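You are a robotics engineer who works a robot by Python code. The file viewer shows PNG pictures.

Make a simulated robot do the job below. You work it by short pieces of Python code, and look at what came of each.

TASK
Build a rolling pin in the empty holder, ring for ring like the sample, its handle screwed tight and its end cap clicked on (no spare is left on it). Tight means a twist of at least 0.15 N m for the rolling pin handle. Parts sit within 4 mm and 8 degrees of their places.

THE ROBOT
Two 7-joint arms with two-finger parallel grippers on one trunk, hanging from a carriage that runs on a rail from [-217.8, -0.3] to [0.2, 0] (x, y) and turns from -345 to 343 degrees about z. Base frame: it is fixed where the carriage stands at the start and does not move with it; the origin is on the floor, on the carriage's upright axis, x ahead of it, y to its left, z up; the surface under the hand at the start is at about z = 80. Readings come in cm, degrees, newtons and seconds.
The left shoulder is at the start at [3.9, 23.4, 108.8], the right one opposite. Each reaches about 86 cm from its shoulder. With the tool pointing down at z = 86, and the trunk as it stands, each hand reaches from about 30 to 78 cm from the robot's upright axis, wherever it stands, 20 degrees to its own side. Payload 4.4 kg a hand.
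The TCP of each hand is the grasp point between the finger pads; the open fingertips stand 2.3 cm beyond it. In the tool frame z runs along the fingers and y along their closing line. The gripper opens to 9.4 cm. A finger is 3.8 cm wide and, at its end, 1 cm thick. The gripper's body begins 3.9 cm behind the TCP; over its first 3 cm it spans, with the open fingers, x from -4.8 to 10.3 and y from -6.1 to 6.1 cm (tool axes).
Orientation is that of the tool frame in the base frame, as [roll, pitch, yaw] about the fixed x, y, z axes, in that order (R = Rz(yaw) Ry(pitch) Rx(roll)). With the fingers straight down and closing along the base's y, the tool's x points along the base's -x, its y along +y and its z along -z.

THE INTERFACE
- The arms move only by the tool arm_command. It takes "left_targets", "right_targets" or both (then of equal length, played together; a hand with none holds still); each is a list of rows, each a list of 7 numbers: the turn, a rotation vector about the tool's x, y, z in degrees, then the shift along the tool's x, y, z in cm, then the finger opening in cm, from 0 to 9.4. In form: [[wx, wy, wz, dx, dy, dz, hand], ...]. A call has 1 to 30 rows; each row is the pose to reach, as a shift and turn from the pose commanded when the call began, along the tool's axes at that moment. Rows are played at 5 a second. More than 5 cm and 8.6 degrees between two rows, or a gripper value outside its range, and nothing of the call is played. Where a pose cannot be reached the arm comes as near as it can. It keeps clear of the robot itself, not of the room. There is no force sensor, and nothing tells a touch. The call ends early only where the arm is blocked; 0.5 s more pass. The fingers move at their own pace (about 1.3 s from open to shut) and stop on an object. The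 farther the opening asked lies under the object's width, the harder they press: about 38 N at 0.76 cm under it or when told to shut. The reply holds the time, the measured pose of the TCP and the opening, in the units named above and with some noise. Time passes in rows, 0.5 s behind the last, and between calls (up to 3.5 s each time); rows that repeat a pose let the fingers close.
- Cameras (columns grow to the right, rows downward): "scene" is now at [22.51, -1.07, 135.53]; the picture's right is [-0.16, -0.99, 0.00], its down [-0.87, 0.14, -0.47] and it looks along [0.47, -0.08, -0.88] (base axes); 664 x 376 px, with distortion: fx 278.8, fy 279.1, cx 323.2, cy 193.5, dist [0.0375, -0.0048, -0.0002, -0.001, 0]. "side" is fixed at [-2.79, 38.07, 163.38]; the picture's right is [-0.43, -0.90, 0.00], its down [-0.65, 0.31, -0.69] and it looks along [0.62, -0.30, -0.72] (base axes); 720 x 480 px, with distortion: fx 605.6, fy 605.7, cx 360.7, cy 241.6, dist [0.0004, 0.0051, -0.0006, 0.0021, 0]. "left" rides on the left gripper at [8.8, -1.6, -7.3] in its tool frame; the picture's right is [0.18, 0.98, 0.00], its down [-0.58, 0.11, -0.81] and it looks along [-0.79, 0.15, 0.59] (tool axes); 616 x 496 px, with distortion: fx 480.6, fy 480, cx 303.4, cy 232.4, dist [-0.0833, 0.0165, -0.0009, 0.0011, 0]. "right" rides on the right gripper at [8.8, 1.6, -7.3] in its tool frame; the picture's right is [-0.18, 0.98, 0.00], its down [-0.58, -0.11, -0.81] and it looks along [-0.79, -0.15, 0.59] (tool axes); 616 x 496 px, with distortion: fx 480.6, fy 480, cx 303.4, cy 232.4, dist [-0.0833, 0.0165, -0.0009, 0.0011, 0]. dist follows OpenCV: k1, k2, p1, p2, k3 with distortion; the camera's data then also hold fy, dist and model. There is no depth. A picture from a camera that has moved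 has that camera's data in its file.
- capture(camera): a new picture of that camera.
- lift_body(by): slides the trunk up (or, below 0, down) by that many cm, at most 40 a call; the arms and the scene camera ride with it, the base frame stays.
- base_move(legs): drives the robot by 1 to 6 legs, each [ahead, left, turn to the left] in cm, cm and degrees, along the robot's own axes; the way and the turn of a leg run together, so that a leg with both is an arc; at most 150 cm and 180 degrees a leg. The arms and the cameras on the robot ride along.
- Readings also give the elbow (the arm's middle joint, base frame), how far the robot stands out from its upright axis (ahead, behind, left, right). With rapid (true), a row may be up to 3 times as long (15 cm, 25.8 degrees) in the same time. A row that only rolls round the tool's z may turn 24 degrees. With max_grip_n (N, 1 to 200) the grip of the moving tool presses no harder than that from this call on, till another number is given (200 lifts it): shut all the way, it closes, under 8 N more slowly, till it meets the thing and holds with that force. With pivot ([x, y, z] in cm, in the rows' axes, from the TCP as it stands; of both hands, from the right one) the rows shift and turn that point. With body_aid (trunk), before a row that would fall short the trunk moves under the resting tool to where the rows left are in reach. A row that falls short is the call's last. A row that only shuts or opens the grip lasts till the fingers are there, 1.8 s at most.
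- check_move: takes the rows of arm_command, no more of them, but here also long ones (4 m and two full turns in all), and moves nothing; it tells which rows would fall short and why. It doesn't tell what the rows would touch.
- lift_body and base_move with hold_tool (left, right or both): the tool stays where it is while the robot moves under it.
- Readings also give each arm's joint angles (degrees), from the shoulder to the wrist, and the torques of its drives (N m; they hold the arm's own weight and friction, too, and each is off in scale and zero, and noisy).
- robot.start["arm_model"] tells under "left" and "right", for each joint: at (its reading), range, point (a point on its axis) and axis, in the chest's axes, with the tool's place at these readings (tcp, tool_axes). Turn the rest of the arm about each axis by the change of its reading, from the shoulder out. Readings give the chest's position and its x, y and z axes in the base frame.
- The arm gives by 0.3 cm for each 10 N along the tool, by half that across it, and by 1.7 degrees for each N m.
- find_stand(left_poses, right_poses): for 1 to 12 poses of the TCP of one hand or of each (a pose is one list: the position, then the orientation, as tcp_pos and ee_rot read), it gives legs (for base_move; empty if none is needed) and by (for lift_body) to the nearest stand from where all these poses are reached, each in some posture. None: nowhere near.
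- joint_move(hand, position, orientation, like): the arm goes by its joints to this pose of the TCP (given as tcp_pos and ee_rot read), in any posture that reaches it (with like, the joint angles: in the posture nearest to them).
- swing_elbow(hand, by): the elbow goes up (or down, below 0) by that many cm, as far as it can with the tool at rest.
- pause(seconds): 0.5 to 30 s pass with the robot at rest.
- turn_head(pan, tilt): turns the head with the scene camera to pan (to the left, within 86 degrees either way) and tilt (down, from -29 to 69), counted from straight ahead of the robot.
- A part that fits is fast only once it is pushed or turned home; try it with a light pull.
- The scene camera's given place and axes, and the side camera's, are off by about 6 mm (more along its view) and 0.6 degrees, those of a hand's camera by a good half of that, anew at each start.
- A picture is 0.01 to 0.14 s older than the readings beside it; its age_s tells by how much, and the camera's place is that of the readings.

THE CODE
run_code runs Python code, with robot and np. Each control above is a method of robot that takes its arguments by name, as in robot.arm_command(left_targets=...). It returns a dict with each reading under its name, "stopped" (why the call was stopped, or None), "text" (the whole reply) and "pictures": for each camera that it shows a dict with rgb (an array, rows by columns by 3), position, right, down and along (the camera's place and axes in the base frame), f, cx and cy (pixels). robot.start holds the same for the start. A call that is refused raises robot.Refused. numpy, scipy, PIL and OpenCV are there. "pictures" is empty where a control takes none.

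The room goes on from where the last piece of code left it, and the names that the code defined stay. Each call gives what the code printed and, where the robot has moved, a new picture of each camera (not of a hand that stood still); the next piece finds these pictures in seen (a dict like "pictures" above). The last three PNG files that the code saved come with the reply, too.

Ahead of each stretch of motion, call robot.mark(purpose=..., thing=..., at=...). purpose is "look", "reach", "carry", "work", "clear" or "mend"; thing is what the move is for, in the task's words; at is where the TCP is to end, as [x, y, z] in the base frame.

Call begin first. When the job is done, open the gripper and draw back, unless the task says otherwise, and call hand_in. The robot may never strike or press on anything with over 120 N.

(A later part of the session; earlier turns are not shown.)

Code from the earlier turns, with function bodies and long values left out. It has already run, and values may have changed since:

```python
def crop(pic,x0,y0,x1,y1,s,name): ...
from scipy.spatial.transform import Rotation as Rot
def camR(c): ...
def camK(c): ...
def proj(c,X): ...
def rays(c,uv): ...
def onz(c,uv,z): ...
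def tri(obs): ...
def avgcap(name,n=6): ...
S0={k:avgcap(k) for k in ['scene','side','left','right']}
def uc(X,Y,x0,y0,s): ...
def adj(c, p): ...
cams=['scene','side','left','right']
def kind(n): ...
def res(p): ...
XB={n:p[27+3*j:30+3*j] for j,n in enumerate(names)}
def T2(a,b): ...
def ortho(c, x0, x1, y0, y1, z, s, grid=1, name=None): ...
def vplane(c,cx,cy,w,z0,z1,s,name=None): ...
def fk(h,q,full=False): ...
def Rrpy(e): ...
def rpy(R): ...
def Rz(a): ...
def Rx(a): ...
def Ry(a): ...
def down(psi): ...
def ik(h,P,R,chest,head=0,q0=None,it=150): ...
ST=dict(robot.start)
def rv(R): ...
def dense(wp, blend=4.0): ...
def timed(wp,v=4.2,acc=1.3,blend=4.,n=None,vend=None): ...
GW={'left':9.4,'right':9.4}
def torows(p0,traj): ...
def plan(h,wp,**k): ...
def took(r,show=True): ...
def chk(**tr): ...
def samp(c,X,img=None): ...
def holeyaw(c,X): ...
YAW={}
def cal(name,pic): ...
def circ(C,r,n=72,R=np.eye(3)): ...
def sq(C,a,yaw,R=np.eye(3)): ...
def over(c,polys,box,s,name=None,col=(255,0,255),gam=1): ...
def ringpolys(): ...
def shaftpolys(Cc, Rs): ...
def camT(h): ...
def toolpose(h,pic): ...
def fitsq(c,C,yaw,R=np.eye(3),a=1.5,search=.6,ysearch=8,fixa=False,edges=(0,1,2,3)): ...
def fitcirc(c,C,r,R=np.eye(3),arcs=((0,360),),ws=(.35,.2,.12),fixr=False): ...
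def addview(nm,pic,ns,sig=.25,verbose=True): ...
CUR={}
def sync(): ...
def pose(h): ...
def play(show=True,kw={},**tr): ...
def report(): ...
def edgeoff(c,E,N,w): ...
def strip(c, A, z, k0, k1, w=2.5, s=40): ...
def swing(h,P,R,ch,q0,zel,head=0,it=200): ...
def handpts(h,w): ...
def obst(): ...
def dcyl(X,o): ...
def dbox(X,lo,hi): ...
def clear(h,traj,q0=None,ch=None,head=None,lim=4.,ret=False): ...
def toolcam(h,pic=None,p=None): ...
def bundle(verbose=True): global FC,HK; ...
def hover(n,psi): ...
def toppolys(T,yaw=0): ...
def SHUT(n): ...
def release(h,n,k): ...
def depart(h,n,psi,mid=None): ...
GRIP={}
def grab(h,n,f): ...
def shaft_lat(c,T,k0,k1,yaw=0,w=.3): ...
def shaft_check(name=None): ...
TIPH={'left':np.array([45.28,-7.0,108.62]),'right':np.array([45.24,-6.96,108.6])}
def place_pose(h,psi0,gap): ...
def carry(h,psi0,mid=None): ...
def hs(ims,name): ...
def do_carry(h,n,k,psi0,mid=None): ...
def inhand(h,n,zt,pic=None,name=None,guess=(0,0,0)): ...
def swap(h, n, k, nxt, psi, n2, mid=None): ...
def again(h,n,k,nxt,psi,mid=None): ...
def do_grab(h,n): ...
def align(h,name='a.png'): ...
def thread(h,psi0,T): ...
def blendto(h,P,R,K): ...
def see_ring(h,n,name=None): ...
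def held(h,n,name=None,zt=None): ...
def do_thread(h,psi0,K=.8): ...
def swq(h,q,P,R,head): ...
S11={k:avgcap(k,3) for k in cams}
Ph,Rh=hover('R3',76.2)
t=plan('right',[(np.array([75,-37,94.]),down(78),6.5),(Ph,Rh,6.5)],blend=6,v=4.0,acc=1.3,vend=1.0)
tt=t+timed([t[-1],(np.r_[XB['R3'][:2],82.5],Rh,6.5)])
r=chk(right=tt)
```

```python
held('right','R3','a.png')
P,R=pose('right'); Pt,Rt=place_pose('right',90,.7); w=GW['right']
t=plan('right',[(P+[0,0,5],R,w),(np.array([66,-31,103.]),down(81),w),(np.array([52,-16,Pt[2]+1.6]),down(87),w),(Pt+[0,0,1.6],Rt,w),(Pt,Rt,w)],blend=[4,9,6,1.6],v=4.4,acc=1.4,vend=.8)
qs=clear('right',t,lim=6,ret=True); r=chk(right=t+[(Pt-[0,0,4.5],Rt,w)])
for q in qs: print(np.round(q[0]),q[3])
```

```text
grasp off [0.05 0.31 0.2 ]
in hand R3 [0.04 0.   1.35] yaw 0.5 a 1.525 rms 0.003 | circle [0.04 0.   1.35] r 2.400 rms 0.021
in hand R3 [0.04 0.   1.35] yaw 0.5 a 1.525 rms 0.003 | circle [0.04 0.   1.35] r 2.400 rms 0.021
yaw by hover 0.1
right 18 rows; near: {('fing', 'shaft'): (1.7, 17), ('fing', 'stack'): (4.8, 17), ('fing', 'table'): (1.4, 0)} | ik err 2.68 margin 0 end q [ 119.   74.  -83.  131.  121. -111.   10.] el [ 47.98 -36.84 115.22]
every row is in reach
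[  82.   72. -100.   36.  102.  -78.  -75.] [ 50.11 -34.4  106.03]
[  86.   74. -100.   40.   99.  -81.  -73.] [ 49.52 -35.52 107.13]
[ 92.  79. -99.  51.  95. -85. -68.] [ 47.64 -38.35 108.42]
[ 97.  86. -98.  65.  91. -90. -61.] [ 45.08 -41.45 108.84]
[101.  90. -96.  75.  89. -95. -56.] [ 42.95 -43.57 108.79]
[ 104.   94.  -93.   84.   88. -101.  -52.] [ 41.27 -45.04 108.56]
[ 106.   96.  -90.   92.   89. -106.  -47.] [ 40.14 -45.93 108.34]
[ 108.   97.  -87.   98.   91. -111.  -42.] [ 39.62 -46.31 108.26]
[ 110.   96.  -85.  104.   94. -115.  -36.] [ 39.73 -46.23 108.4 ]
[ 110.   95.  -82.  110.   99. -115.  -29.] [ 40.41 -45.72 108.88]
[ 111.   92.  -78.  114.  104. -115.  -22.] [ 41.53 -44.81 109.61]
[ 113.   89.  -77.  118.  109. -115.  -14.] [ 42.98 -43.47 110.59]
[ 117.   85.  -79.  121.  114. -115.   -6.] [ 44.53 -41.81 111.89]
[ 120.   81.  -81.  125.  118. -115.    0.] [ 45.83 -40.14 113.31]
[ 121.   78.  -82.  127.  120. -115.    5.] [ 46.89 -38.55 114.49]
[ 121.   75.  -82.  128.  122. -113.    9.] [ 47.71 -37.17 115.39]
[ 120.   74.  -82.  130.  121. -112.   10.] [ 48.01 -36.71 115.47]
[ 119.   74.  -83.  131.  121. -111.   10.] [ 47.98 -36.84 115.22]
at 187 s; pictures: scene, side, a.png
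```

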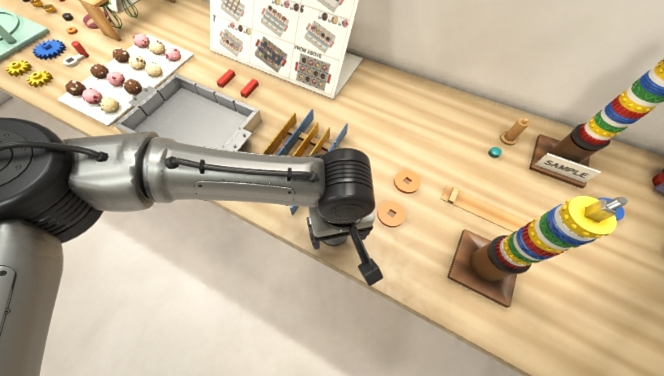

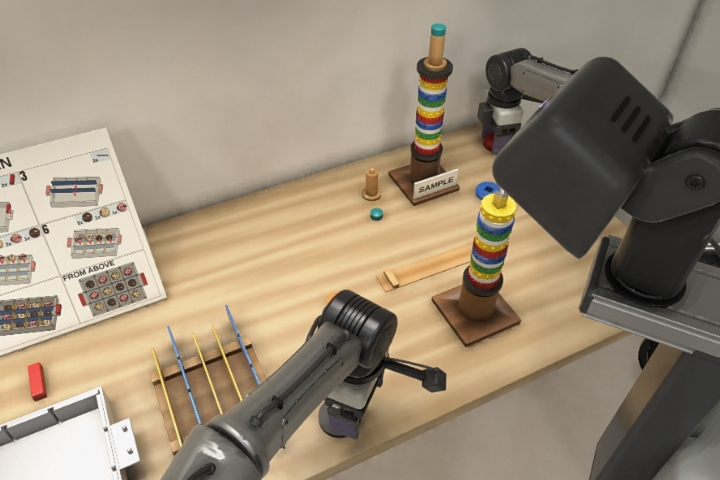

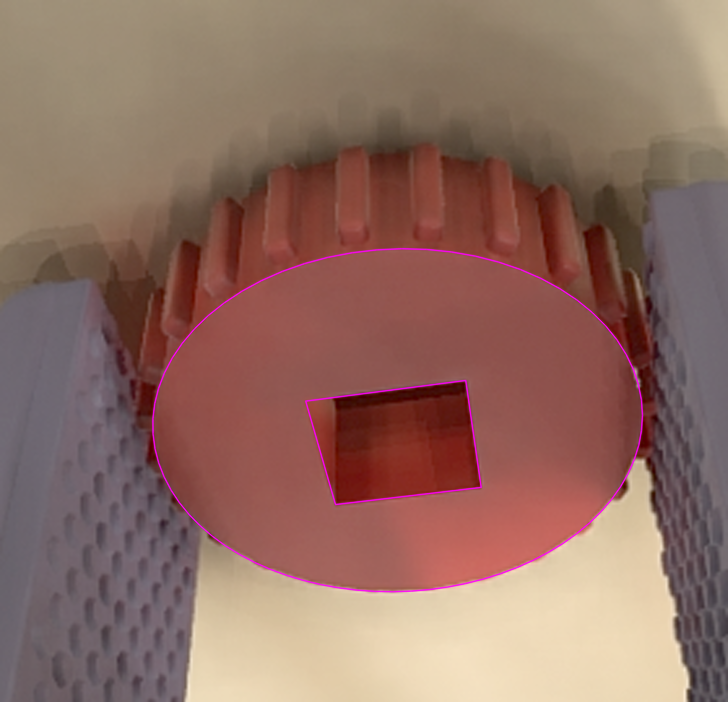

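```python
robot.mark(purpose='carry',thing='red ring (ring 15) onto the shaft',at=[*Pt[:2],107.9])
r=play(right=t)
```

```text
t 191.9 stopped None
left [35.31, 19.9, 87.87] [179.8, 0.2, -139.3] w 7.56 q [94.1, 8.2, -101.8, 106.4, 90.6, -78.3, 100.4] el [16.51, 45.67, 110.85] tq [20.71, 1.71, 6.56, -1.32, 0.13, -0.03, 0.09]
right [45.16, -7.06, 112.23] [-180.0, 0.0, -89.6] w 5.03 q [0.9, 121.4, 22.2, 130.9, 128.1, -85.0, -7.1] el [39.06, -38.86, 129.49] tq [5.7, 18.65, 6.3, -5.16, 0.19, 0.03, 0.15]
at 192 s; pictures: scene, right, side
```

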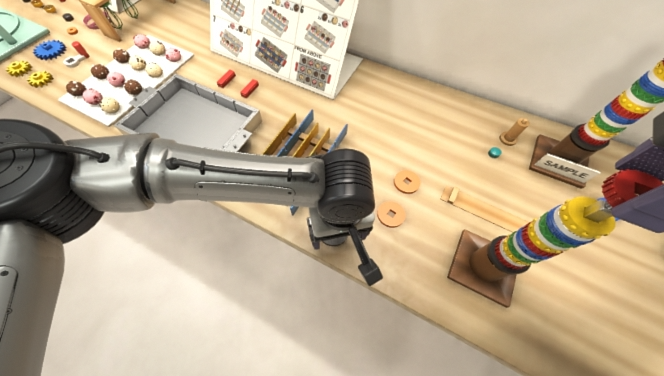

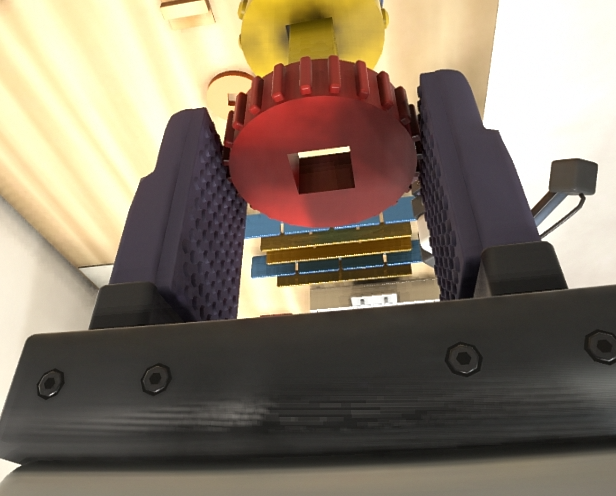

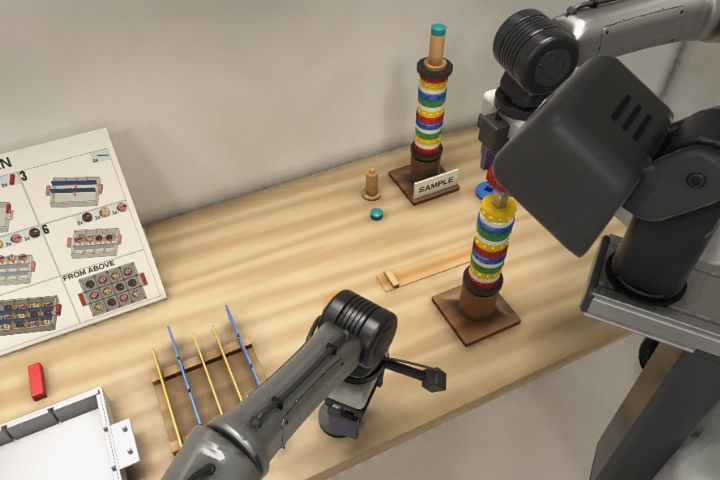

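```python
T,d,wd,im=align('right',None)
pic=avgcap('right',3); c=cal('right',pic)
g=fitcirc(c,np.r_[TIPH['right'][:2],105.0],2.4,arcs=((-45,25),(155,215)),ws=(.3,.15,.1)); print(g['C'],g['r'],g['rms'])
f=fitsq(c,np.r_[T[:2],105.0],0,search=.2,ysearch=0,a=1.525,fixa=True,edges=(2,3)); print(f['C'],f['yaw'],f['rms'])
hs([im,over(c,[circ(g['C'],g['r']),sq(f['C'],1.525,f['yaw'])],(230,0,400,120),5,gam=.8)],'a.png')
```

```text
tracking off [-0.05 -0.03  0.14] [-0.02  0.   -0.1 ]
slip in hand [-0.01  0.01  0.  ] 0.016
numpy/_core/fromnumeric.py:3860: RuntimeWarning: Mean of empty slice.
  return _methods._mean(a, axis=axis, dtype=dtype,
numpy/_core/_methods.py:144: RuntimeWarning: invalid value encountered in scalar divide
  ret = ret.dtype.type(ret / rcount)
shaft lateral nan, width diff nan n [ 0.99 -0.13  0.  ] tip [nan nan nan] 0
hole at [ 45.15  -7.05 110.84] correction [nan nan  0.] gap nan
code10:19: RuntimeWarning: invalid value encountered in cast
  else: cv2.polylines(im,[np.round(q*16).astype(np.int32)],False,col,1,cv2.LINE_AA,4)
[ 45.31  -7.34 105.  ] 2.411326862419039 0.04404999739356735
Traceback (most recent call last):
  File "code76", line 5, in <module>
    f=fitsq(c,np.r_[T[:2],105.0],0,search=.2,ysearch=0,a=1.525,fixa=True,edges=(2,3)); print(f['C'],f['yaw'],f['rms'])
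  File "code11", line 43, in fitsq
    so_=least_squares(r_,p,loss='soft_l1',f_scale=.3*px); p=so_.x
ValueError: Residuals are not finite in the initial point.
at 192 s; pictures: none, as the robot has not moved
```

```python
T=TIPH['right'].copy(); P,R=pose('right'); Cw=P+R@GRIP['right']['C']
g=fitcirc(c,np.r_[T[:2],105.0],2.4,arcs=((-60,10),(170,240)),ws=(.25,.15,.1)); print(g['C'],g['r'],g['rms'])
a=over(c,toppolys(T)+[circ(np.r_[T[:2],105.0],2.4),sq(np.r_[T[:2],105.0],1.4,0),sq(Cw,1.52,0,R)],(230,0,400,200),5,gam=.9)
b=over(c,[circ(g['C'],g['r'])],(230,0,400,200),5,gam=.9); hs([a,b],'a.png')
c2=cal('scene',avgcap('scene',3))
over(c2,toppolys(T)+[circ(np.r_[T[:2],105.0],2.4),circ(Cw,2.4,R=R),sq(Cw,1.52,0,R)],(555,150,664,250),9,'b.png')
```

```text
[ 45.31  -7.26 105.  ] 2.402706381571936 0.0342844704406445
at 192 s; pictures: a.png, b.png
```

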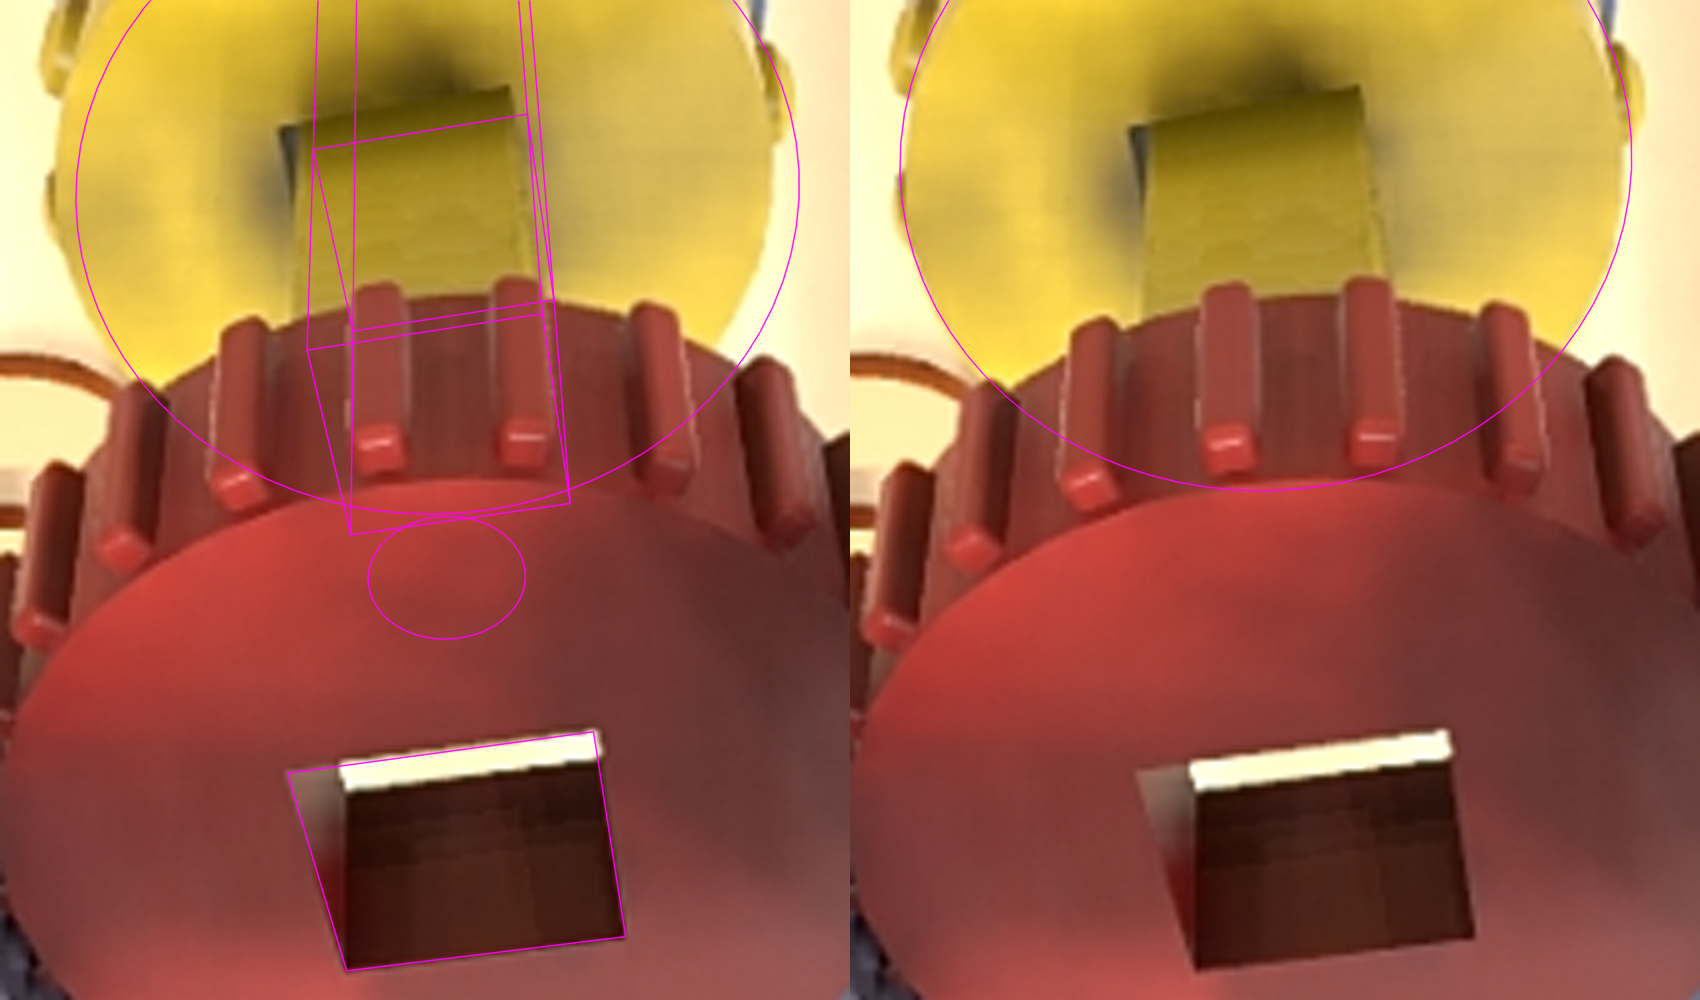

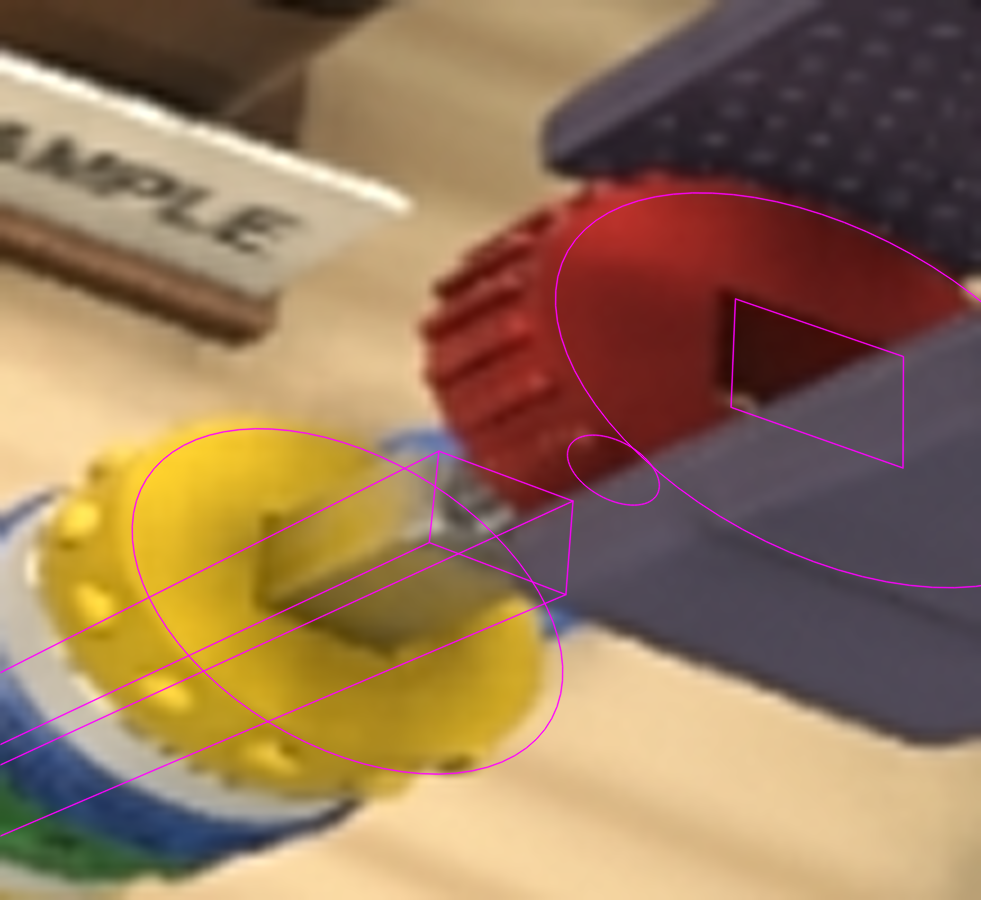

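```python
ok,pic=thread('right',90,np.array([45.30,-7.08,108.6])); print(ok); print(ST['right_joint angles'],ST['right_elbow'])
P,R=pose('right')
def steady(az,al=10): return Rz(az-90)@Rx(90-al)@down(90)
ch=np.array(ST['chest position'])
for az in [90,70]:
    Rw=steady(az); W=np.array([45.2,-7,98.])-13*Rw[:,2]
    Rm=R@Rot.from_rotvec(np.radians(rv(R.T@Rw))*.4).as_matrix()
    t=plan('right',[(np.r_[P[:2],112.5],R,6.5),(np.array([43.5,-18,111.]),Rm,7.5),(W,Rw,8.5)],blend=[2.5,7],v=4.2,acc=1.5,vend=1.2)
    qs=clear('right',t,ret=True); r=chk(right=t)
    q=qs[-1][0]
    for hd in np.linspace(38,-35,19):
        q,e,m,el=ik('right',W,Rw,ch,hd,q,12)
        if round(hd)%3==0: print(round(hd),np.round(q),round(e,2),el)
```

```text
threaded: at [ 45.16  -7.16 107.88] off [-0.14 -0.12 -0.02] slip [ 0.   -0.01  0.  ] 0.008 w 5.03 tq [5.8, 17.86, 5.87, -4.29, 0.03, -0.01, 0.16]
True
[-1.6, 119.0, 18.7, 134.8, 122.1, -80.7, -4.9] [40.25, -39.61, 127.82]
right 14 rows; near: {('fing', 'shaft'): (1.4, 0), ('fing', 'stack'): (1.7, 0), ('fore', 'table'): (-4.8, 10), ('elbow', 'table'): (-8.0, 10), ('upper', 'table'): (-6.0, 10)} | ik err 0.69 margin 0 end q [   5.   22.   72.  132.  119. -113.  -24.] el [ 30.96 -26.36  75.18]
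every row is in reach
30 [  11.   20.   58.  130.  113. -111.  -25.] 0.0 [ 29.8  -27.61  75.4 ]
18 [  19.   17.   38.  126.  106. -109.  -29.] 0.0 [ 27.96 -28.86  76.15]
6 [  27.   11.   21.  118.  100. -108.  -33.] 0.0 [ 25.95 -29.39  77.42]
-3 [  31.    7.   12.  112.   97. -108.  -36.] 0.0 [ 24.5  -29.47  78.55]
-15 [  37.   -1.    0.  102.   93. -108.  -42.] 0.0 [ 22.22 -29.37  80.7 ]
-27 [  42.   -9.   -9.   89.   91. -108.  -49.] 0.0 [ 19.94 -29.06  83.43]
right 15 rows; near: {('fing', 'shaft'): (1.4, 0), ('fing', 'stack'): (1.6, 0), ('fore', 'table'): (-4.8, 10), ('elbow', 'table'): (-8.0, 10), ('upper', 'table'): (-6.0, 10)} | ik err 2.19 margin 0 end q [   7.   14.   85.  144.  111. -113.  -15.] el [ 28.33 -22.41  73.28]
right hand would fall short: row 10, 11, 12, 13, 14, 15 (row 10: joint 4 at its end (1 is at the shoulder); short by 1.7 cm and 7.0 degrees; the last pose is in reach with the trunk moved by 10.0 cm; with body_aid the robot looks for a place from which the rows are in reach)
30 [  12.   11.   69.  144.  103. -112.  -17.] 1.69 [ 27.34 -22.67  73.44]
18 [  18.    6.   48.  143.   93. -112.  -20.] 0.0 [ 25.4  -22.68  74.07]
6 [  22.   -0.   31.  137.   84. -111.  -25.] 0.0 [ 22.97 -22.53  75.08]
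-3 [  25.   -5.   21.  132.   80. -110.  -28.] 0.0 [ 21.25 -22.46  75.94]
-15 [  28.  -11.    9.  122.   75. -109.  -33.] 0.0 [ 18.69 -22.39  77.47]
-27 [  30.  -17.   -2.  112.   73. -107.  -39.] 0.0 [ 16.27 -22.24  79.29]
at 194 s; pictures: scene, right, side
```

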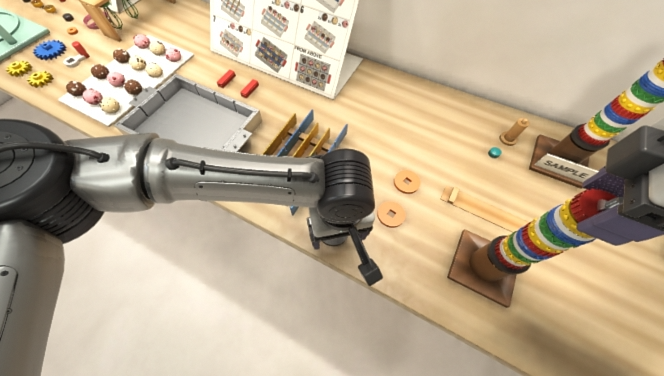

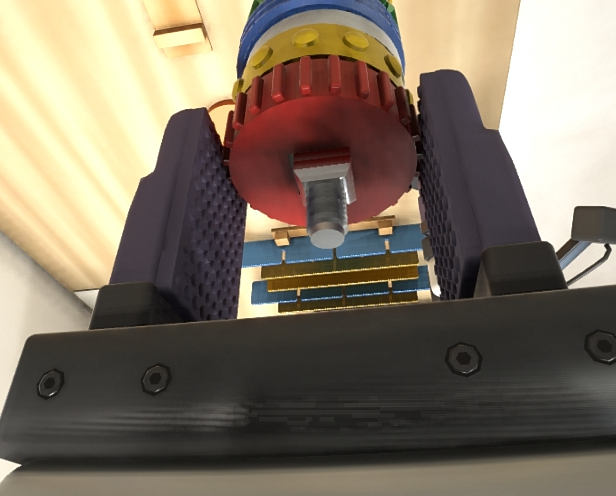

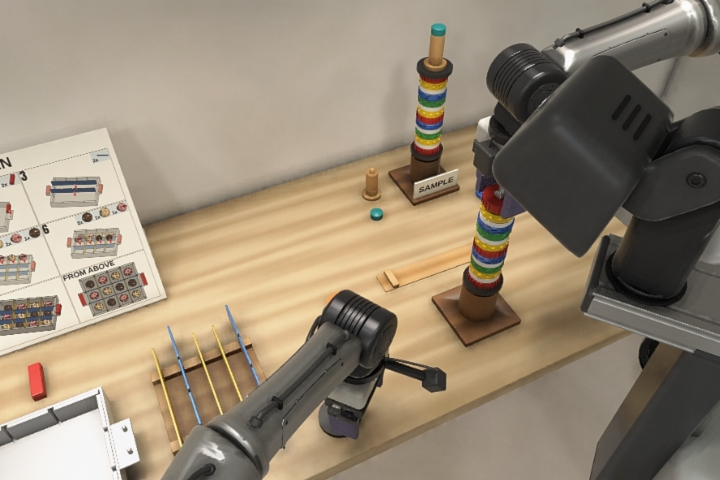

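```python
P,R=pose('right')
for W in [np.array([50,-27,103.]),np.array([48,-27,96.]),np.array([56,-28,100.])]:
    t=plan('right',[(np.r_[P[:2],112.],R,6.5),(np.array([47,-18,111.5]),R,7.5),(W,R,8.5)],blend=[2.5,7],v=1,acc=1.5,vend=1.2)
    qs=clear('right',t,ret=True); q=qs[-1][0]
    for k,hd in enumerate(np.linspace(38,-35,74)):
        q,e,m,el=ik('right',W,R,ch,hd,q,25)
        if k%8==0 or k==73: print('  ',round(hd),np.round(q),round(e,2),el)
```

```text
right 27 rows; near: {('fing', 'shaft'): (1.4, 0), ('fing', 'stack'): (1.4, 0)} | ik err 0.0 margin 6 end q [ 60. 120. -52. 129. 108. -89. -39.] el [ 27.49 -50.71 118.75]
   38 [ 58. 121. -52. 129. 109. -88. -39.] 0.0 [ 27.38 -50.61 119.29]
   30 [ 38. 110. -31. 126. 108. -88. -36.] 0.0 [ 28.52 -51.65 119.4 ]
   22 [ -0. 112.   4. 122. 111. -82. -37.] 0.0 [ 28.3  -51.22 122.61]
   14 [-23. 122.  23. 117. 115. -74. -41.] 0.0 [ 27.37 -49.39 126.68]
   6 [-38. 130.  37. 111. 117. -73. -43.] 0.0 [ 26.63 -48.4  127.26]
   -2 [-48. 138.  48. 104. 118. -74. -46.] 0.0 [ 25.63 -47.41 126.86]
   -10 [-56. 147.  58.  96. 117. -76. -48.] 0.09 [ 24.46 -46.54 125.43]
   -18 [-66. 147.  74.  89. 110. -84. -49.] 6.91 [ 19.95 -49.92 121.3 ]
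   -26 [-66. 147.  76.  85. 111. -84. -51.] 15.96 [ 12.79 -52.2  121.41]
   -34 [-66. 147.  78.  84. 111. -82. -53.] 24.16 [  5.38 -53.46 121.49]
   -35 [-66. 147.  78.  84. 111. -82. -53.] 25.13 [  4.44 -53.54 121.5 ]
right 32 rows; near: {('fing', 'shaft'): (1.4, 0), ('fing', 'stack'): (1.4, 0)} | ik err 0.0 margin 6 end q [ 58. 122. -65. 135. 100. -77. -37.] el [ 26.7  -50.81 119.16]
   38 [ 58. 122. -64. 135. 100. -77. -37.] 0.0 [ 26.72 -50.81 119.22]
   30 [ 50. 108. -51. 132.  99. -82. -33.] 0.0 [ 28.13 -52.65 116.26]
   22 [ 44.  90. -37. 128.  94. -95. -30.] 0.0 [ 29.38 -53.68 108.89]
   14 [  65.   74.  -55.  123.   91. -103.  -30.] 0.0 [ 29.7  -53.15 105.06]
   6 [ 87.  64. -80. 117.  92. -97. -32.] 0.0 [ 28.64 -53.05 108.23]
   -2 [ 98.  52. -94. 110.  95. -90. -35.] 0.0 [ 27.14 -52.18 111.79]
   -10 [100.  41. -98. 103.  97. -87. -39.] 0.0 [ 25.47 -50.65 113.64]
   -18 [100.  29. -99.  95.  99. -85. -43.] 0.0 [ 23.67 -48.74 114.34]
   -26 [100.  18. -99.  87. 100. -85. -48.] 0.0 [ 21.8  -46.42 114.49]
   -34 [ 99.   7. -98.  78. 100. -85. -54.] 0.0 [ 19.97 -43.69 114.29]
   -35 [ 99.   6. -98.  77. 101. -85. -55.] 0.0 [ 19.75 -43.32 114.25]
right 32 rows; near: {('fing', 'shaft'): (1.4, 0), ('fing', 'stack'): (1.4, 0)} | ik err 0.0 margin 6 end q [ 54. 115. -54. 119. 104. -86. -44.] el [ 31.47 -49.55 117.94]
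   38 [ 53. 115. -53. 119. 104. -85. -44.] 0.0 [ 31.44 -49.49 118.25]
   30 [ 37. 101. -31. 116. 100. -92. -41.] 0.0 [ 32.71 -50.89 114.57]
   22 [  58.   78.  -40.  111.   91. -109.  -38.] 0.0 [ 34.58 -50.32 105.61]
   14 [  88.   69.  -75.  105.   93. -103.  -40.] 0.0 [ 33.49 -50.58 108.95]
   6 [102.  57. -95.  99.  97. -94. -43.] 0.0 [ 31.93 -49.93 113.26]
   -2 [ 105.   44. -100.   91.  100.  -90.  -47.] 0.0 [ 30.42 -48.35 115.46]
   -10 [ 104.   32. -100.   82.  102.  -89.  -51.] 0.0 [ 28.87 -46.25 116.15]
   -18 [103.  20. -99.  72. 103. -89. -57.] 0.0 [ 27.27 -43.6  116.16]
   -26 [101.   7. -98.  61. 103. -90. -63.] 0.0 [ 25.7  -40.25 115.72]
   -34 [100.  -7. -97.  47. 103. -91. -71.] 0.0 [ 24.31 -35.87 114.81]
   -35 [100.  -8. -96.  45. 102. -92. -72.] 0.0 [ 24.16 -35.2  114.66]
at 194 s; pictures: none, as the robot has not moved
```

```python
assert ok
release('right','R3',15)
P,R=pose('right'); W=np.array([48,-27,95.])
tr=plan('right',[(np.r_[P[:2],112.3],R,6.5),(np.array([47,-19,112.]),R,7.5),(W,down(90),8.0)],blend=[2.5,6],v=4.0,acc=1.5,vend=1.2)
pic=avgcap('left',3); c=cal('left',pic); Pl,Rl=toolpose('left',pic); print(Pl-CUR['left'][0])
g=fitcirc(c,XB['D2'],3.2,arcs=((-60,140),),ws=(.4,.2,.1)); print(g['C'],g['r'],g['rms'])
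f=fitsq(c,g['C'],40.5,search=0,ysearch=0,a=1.525,fixa=True,edges=(2,3)); print(f['C'],f['yaw'],f['rms'])
over(c,[sq(f['C'],f['a'],f['yaw']),circ(g['C'],g['r'])],(170,0,450,270),3,'a.png',gam=.7)
assert np.linalg.norm(f['C']-g['C'])<.12 and abs(f['yaw']-40.5)<3
YAW['D2']=f['yaw']
tl=grab('left','D2',f)
clear('left',tl);clear('right',tr); r=chk(left=tl,right=tr)
assert 'every row' in r['text']
robot.mark(purpose='reach',thing='dark ring (ring 16); right hand to wait beside the pin',at=tl[-1][0].tolist())
r=play(left=tl,right=tr)
```

```text
[ 0.05  0.03 -0.02]
[37.7  21.96 80.77] 3.1951505807157683 0.005332970409342068
[37.67 21.94 80.77] 39.90869284981513 0.008960427506704657
left 8 rows; near: {('fing', 'rack'): (1.6, 4), ('fing', 'table'): (0.2, 7), ('body', 'rack'): (2.1, 7)} | ik err 0.0 margin 31 end q [  89.    8. -105.   99.   87.  -75.   94.] el [ 16.87  45.63 107.35]
right 11 rows; near: {('fing', 'shaft'): (2.2, 0), ('fing', 'stack'): (0.2, 0)} | ik err 0.0 margin 8 end q [ 59. 122. -67. 136.  98. -76. -36.] el [ 26.96 -50.93 118.53]
every row is in reach
t 198.1 stopped None
left [37.68, 21.86, 82.41] [179.7, 0.1, -140.0] w 6.27 q [89.0, 7.6, -105.0, 99.6, 86.3, -75.4, 94.5] el [16.81, 45.55, 107.23] tq [21.89, 0.7, 6.51, -0.9, 0.06, -0.03, 0.05]
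right [48.2, -26.89, 94.99] [-179.9, 0.0, -89.6] w 7.94 q [56.1, 121.9, -65.2, 135.3, 98.7, -74.5, -36.2] el [27.04, -50.78, 119.15] tq [-1.09, 13.46, 7.34, -1.87, 0.25, -0.08, 0.19]
at 198 s; pictures: scene, right, left, side, a.png
```

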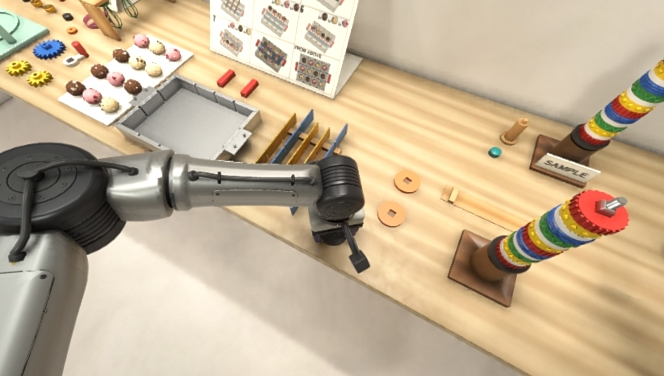

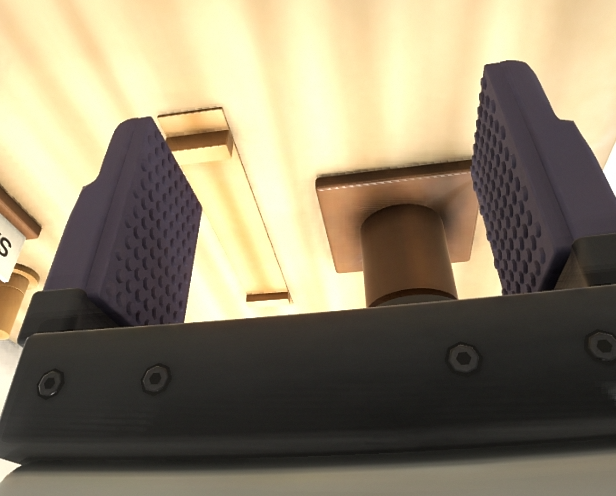

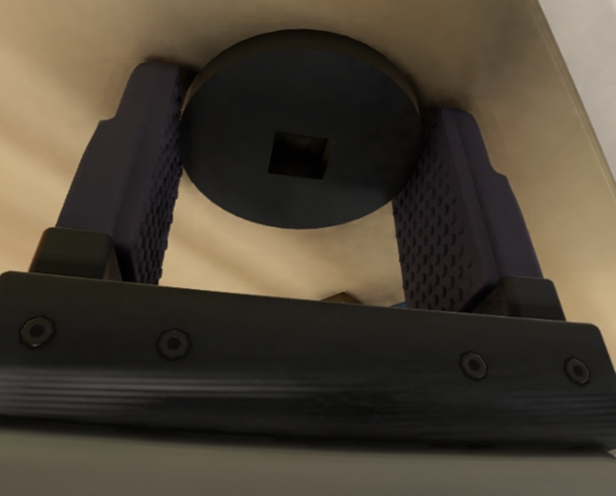

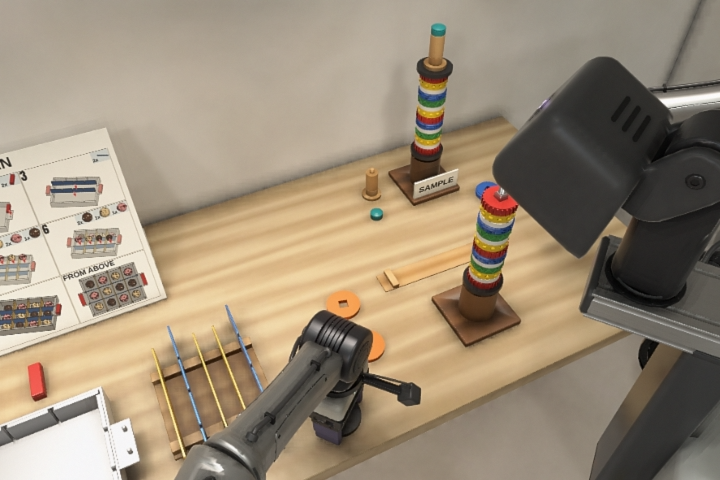

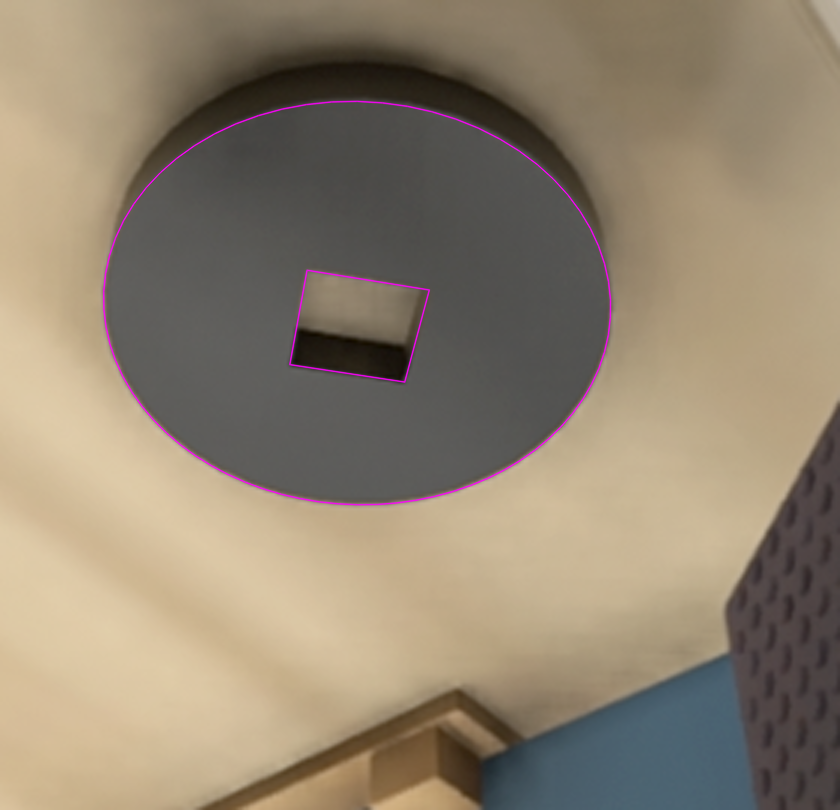

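```python
held('left','D2','a.png'); G=GRIP['left']; G['C']=G['g']['C'].copy(); print(G['C'],G['yaw'])
assert abs(G['yaw'])<3 and np.linalg.norm(G['C'][:2])<.4
tl=carry('left',0); clear('left',tl); r=chk(left=tl); assert 'every row' in r['text']
robot.mark(purpose='carry',thing='dark ring (ring 16) onto the shaft',at=[*tl[-1][0][:2],109.0])
r=play(left=tl)
```

```text
grasp off [0.02 0.07 0.02]
in hand D2 [ 0.08 -0.    1.67] yaw 0.3 a 1.525 rms 0.003 | circle [ 0.08 -0.01  1.67] r 3.207 rms 0.010
in hand D2 [ 0.1  -0.01  1.66] yaw 0.3 a 1.525 rms 0.003 | circle [ 0.1  -0.01  1.66] r 3.202 rms 0.010
yaw by hover 0.0
[ 0.1  -0.01  1.66] 0.290509655362452
left 15 rows; near: {('fing', 'shaft'): (2.1, 14), ('fing', 'stack'): (3.1, 14), ('fing', 'rack'): (2.2, 0), ('fing', 'table'): (1.2, 0), ('body', 'rack'): (3.1, 0)} | ik err 12.33 margin 0 end q [123. -23. -87.  55. 122. -92.  52.] el [ 21.28  24.24 126.79]
left hand would fall short: row 11, 12, 13, 14, 15 (row 11: joint 2 at its end (1 is at the shoulder); short by 1.1 cm and 1.0 degrees; no clear posture reaches the last pose from here; it does with the tool turned by [-21.0, -21.0, 0.0] degrees about the base axes; with body_aid the robot looks for a place from which the rows are in reach)
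Traceback (most recent call last):
  File "code81", line 4, in <module>
    tl=carry('left',0); clear('left',tl); r=chk(left=tl); assert 'every row' in r['text']
                                                                 ^^^^^^^^^^^^^^^^^^^^^^^^
AssertionError
at 198 s; pictures: scene, side, a.png
```

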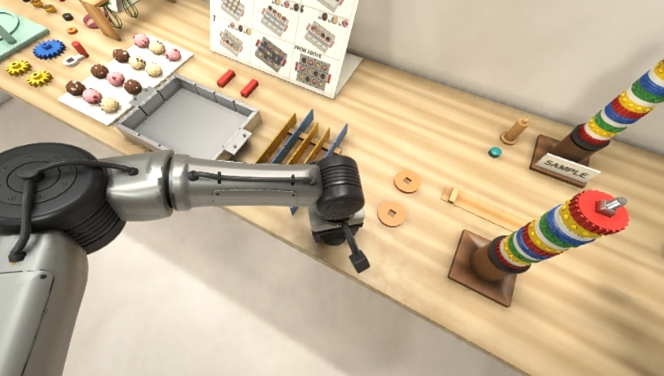

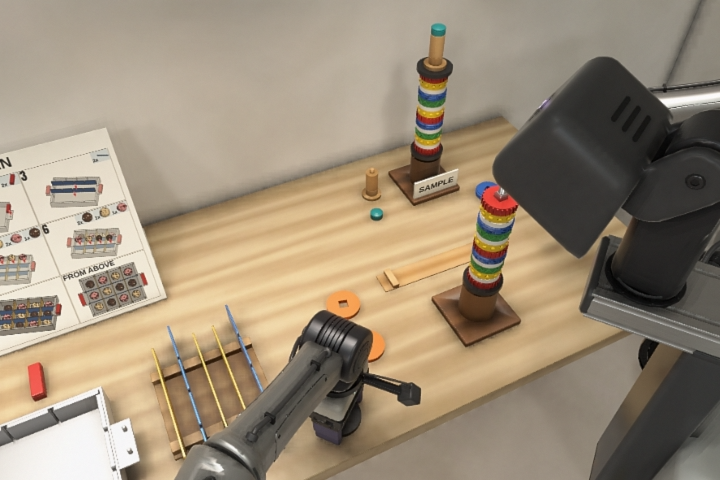

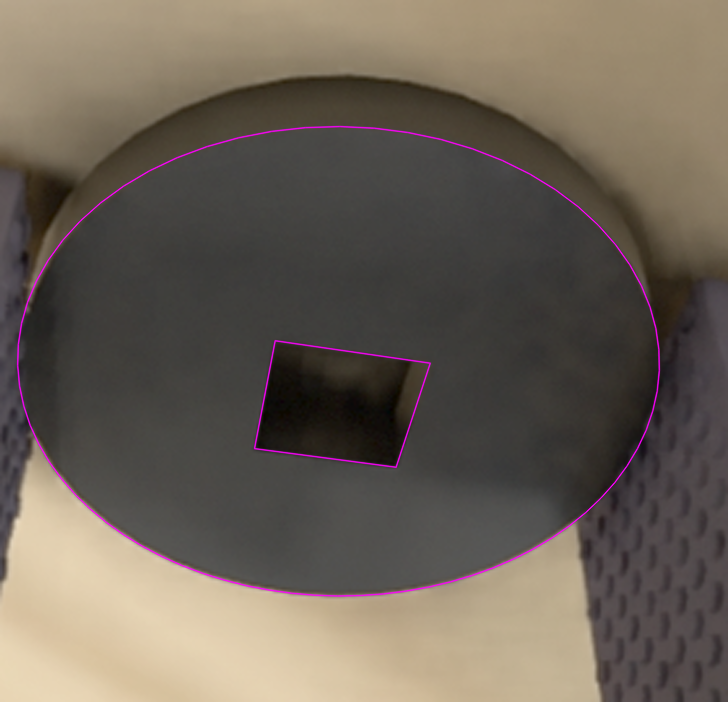

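```python
P,R=pose('left'); w=GW['left']; ch=np.array(ST['chest position'])
for M in [np.array([46,11,101.]),np.array([47,10,106.])]:
    RM=down(15)
    t=plan('left',[(P+[0,0,6],R,w),(M,RM,w)],blend=5,v=4,acc=1.4,vend=1.2)
    qs=clear('left',t,ret=True); r=chk(left=t); q=qs[-1][0]
    for k,hd in enumerate(np.linspace(38,-32,36)):
        q,e,m,el=ik('left',M,RM,ch,hd,q,12)
        if k%7==0: print('  ',round(hd),np.round(q),round(e,2),el)
    Pt,Rt=place_pose('left',0,.6)
    t2=timed([(M,RM,w),(np.array([45.7,2,113.3]),down(5),w),(Pt+[0,0,1.6],Rt,w),(Pt,Rt,w)],blend=[5,1.6])
    qs=clear('left',t2,q,ch,-32,ret=True)
q=np.array(ST['right_joint angles']); W,RW=pose('right')
for k,hd in enumerate(np.linspace(38,-32,71)):
    q,e,m,el=ik('right',W,RW,ch,hd,q,12)
    if k%7==0: print('  R',round(hd),np.round(q),round(e,2),el)
```

```text
left 9 rows; near: {('fing', 'rack'): (2.2, 0), ('fing', 'table'): (1.1, 0), ('body', 'rack'): (3.0, 0)} | ik err 0.0 margin 11 end q [102. -12. -90.  77. 102. -90.  65.] el [ 22.88  34.1  116.32]
every row is in reach
   38 [102. -12. -90.  77. 102. -90.  65.] 0.0 [ 22.91  34.13 116.33]
   24 [103.   5. -91.  90. 103. -90.  76.] 0.0 [ 27.51  37.96 116.69]
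   10 [103.  22. -93. 103. 103. -90.  86.] 0.0 [ 32.28  40.67 116.8 ]
   -4 [105.  40. -94. 115. 103. -90.  94.] 0.0 [ 36.79  42.36 116.4 ]
   -18 [108.  58. -95. 126. 103. -93. 101.] 0.0 [ 40.58  43.17 115.04]
   -32 [111.  79. -95. 136. 104. -98. 105.] 0.0 [ 43.13  43.16 112.03]
left 9 rows; near: {('fing', 'shaft'): (2.0, 8), ('fing', 'stack'): (3.0, 8)} | ik err 0.0 margin 8 end q [116.  45. -89. 115. 115. -99. 104.] el [ 50.4   24.65 121.24]
left 10 rows; near: {('fing', 'rack'): (2.2, 0), ('fing', 'table'): (1.1, 0), ('body', 'rack'): (3.0, 0)} | ik err 0.0 margin 8 end q [107. -15. -87.  70. 105. -94.  63.] el [ 22.99  31.94 118.83]
every row is in reach
   38 [107. -15. -87.  70. 105. -94.  63.] 0.0 [ 23.02  31.97 118.84]
   24 [106.   2. -88.  84. 106. -94.  74.] 0.0 [ 27.61  36.14 119.09]
   10 [107.  19. -89.  97. 106. -94.  84.] 0.0 [ 32.42  39.09 119.05]
   -4 [108.  37. -90. 110. 107. -95.  92.] 0.0 [ 37.06  40.92 118.48]
   -18 [111.  55. -91. 121. 108. -98. 100.] 0.0 [ 41.13  41.74 116.97]
   -32 [ 115.   75.  -91.  131.  110. -103.  105.] 0.0 [ 44.31  41.5  113.86]
left 8 rows; near: {('fing', 'shaft'): (2.0, 7), ('fing', 'stack'): (3.0, 7)} | ik err 0.0 margin 11 end q [ 115.   45.  -88.  115.  115. -100.  105.] el [ 50.52  24.57 120.96]
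  R 38 [ 56. 122. -65. 136.  99. -75. -36.] 0.0 [ 27.08 -50.75 119.41]
  R 31 [ 54. 109. -57. 133.  97. -81. -32.] 0.0 [ 28.26 -52.67 115.71]
  R 24 [ 53.  94. -50. 130.  94. -91. -30.] 0.0 [ 29.21 -53.74 110.39]
  R 17 [  56.   79.  -48.  125.   90. -101.  -29.] 0.0 [ 29.75 -53.45 105.16]
  R 10 [  61.   66.  -50.  120.   87. -107.  -30.] 0.0 [ 29.62 -52.38 101.86]
  R 3 [  65.   55.  -53.  115.   83. -110.  -33.] 0.0 [ 28.89 -51.14 100.19]
  R -4 [  68.   44.  -56.  109.   80. -112.  -36.] 0.0 [ 27.72 -49.85  99.56]
  R -11 [  71.   35.  -59.  103.   78. -112.  -40.] 0.0 [ 26.26 -48.47  99.57]
  R -18 [  73.   25.  -62.   96.   76. -111.  -44.] 0.0 [ 24.63 -46.94 100.01]
  R -25 [  76.   16.  -65.   89.   75. -110.  -48.] 0.0 [ 22.92 -45.18 100.73]
  R -32 [  77.    7.  -67.   81.   74. -109.  -53.] 0.0 [ 21.21 -43.13 101.65]
at 198 s; pictures: scene, side
```

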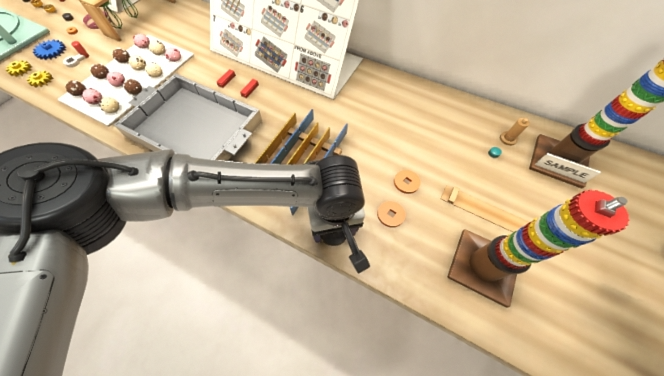

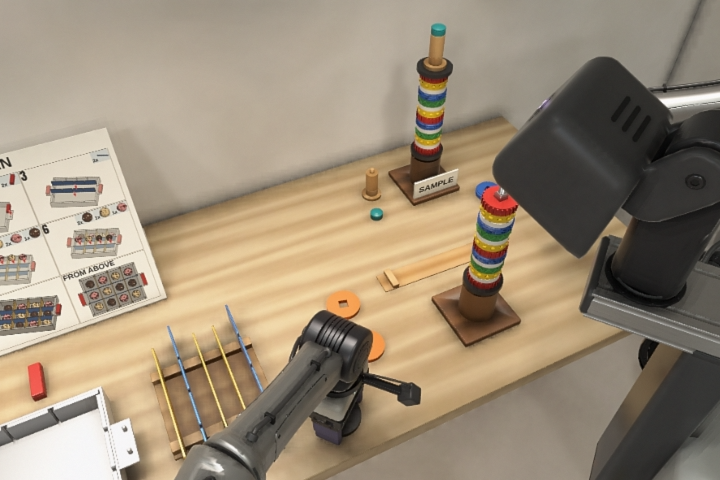

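```python
M=np.array([47,10,104.]); RM=down(15)
t=plan('left',[(P+[0,0,6],R,w),(M,RM,w)],blend=5,v=4,acc=1.4,vend=1.2)
robot.mark(purpose='carry',thing='dark ring (ring 16) onto the shaft',at=[45.3,-7.0,109.0])
play(False,left=t)
r=took(robot.base_move(legs=[[0,0,-70]],hold_tool='both')); print(r['text'])
```

```text
t 210.7 stopped None
left [47.2, 8.87, 104.01] [-179.8, 0.1, -166.0] w 6.27 q [111.7, 75.0, -90.9, 132.1, 107.7, -100.8, 105.5] el [44.97, 41.11, 112.95] tq [10.71, -3.17, 4.96, -3.52, 0.13, -0.03, 0.13]
right [47.92, -27.7, 94.84] [180.0, 0.2, -90.7] w 7.94 q [77.2, 6.8, -66.2, 80.2, 73.0, -108.9, -54.0] el [20.9, -43.09, 101.42] tq [20.48, -1.26, 8.01, 2.21, 0.2, -0.06, 0.16]
time: 210.7
left_tcp_pos: [47.2, 8.87, 104.01]
left_ee_rot: [-179.8, 0.1, -166.0]
left_width: 6.27
left_joint angles: [111.7, 75.0, -90.9, 132.1, 107.7, -100.8, 105.5]
left_joint torques: [10.71, -3.17, 4.96, -3.52, 0.13, -0.03, 0.13]
left_elbow: [44.97, 41.11, 112.95]
right_tcp_pos: [47.92, -27.7, 94.84]
right_ee_rot: [180.0, 0.2, -90.7]
right_width: 7.94
right_joint angles: [77.2, 6.8, -66.2, 80.2, 73.0, -108.9, -54.0]
right_joint torques: [20.48, -1.26, 8.01, 2.21, 0.2, -0.06, 0.16]
right_elbow: [20.9, -43.09, 101.42]
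trunk travel left (down, up): [-22.2, 54.8]
robot x, y, heading: [-0.26, -0.05, -32.4]
stands out: [61.0, 9.4, 65.7, 32.6]
chest position: [-0.24, -0.02, 108.5]
chest axes: [[0.842, -0.5394, 0.0], [0.5394, 0.842, 0.0], [0.0, 0.0, 1.0]]
head pan, tilt: [-9.2, 61.8]
at 211 s; pictures: scene, right, left, side
```

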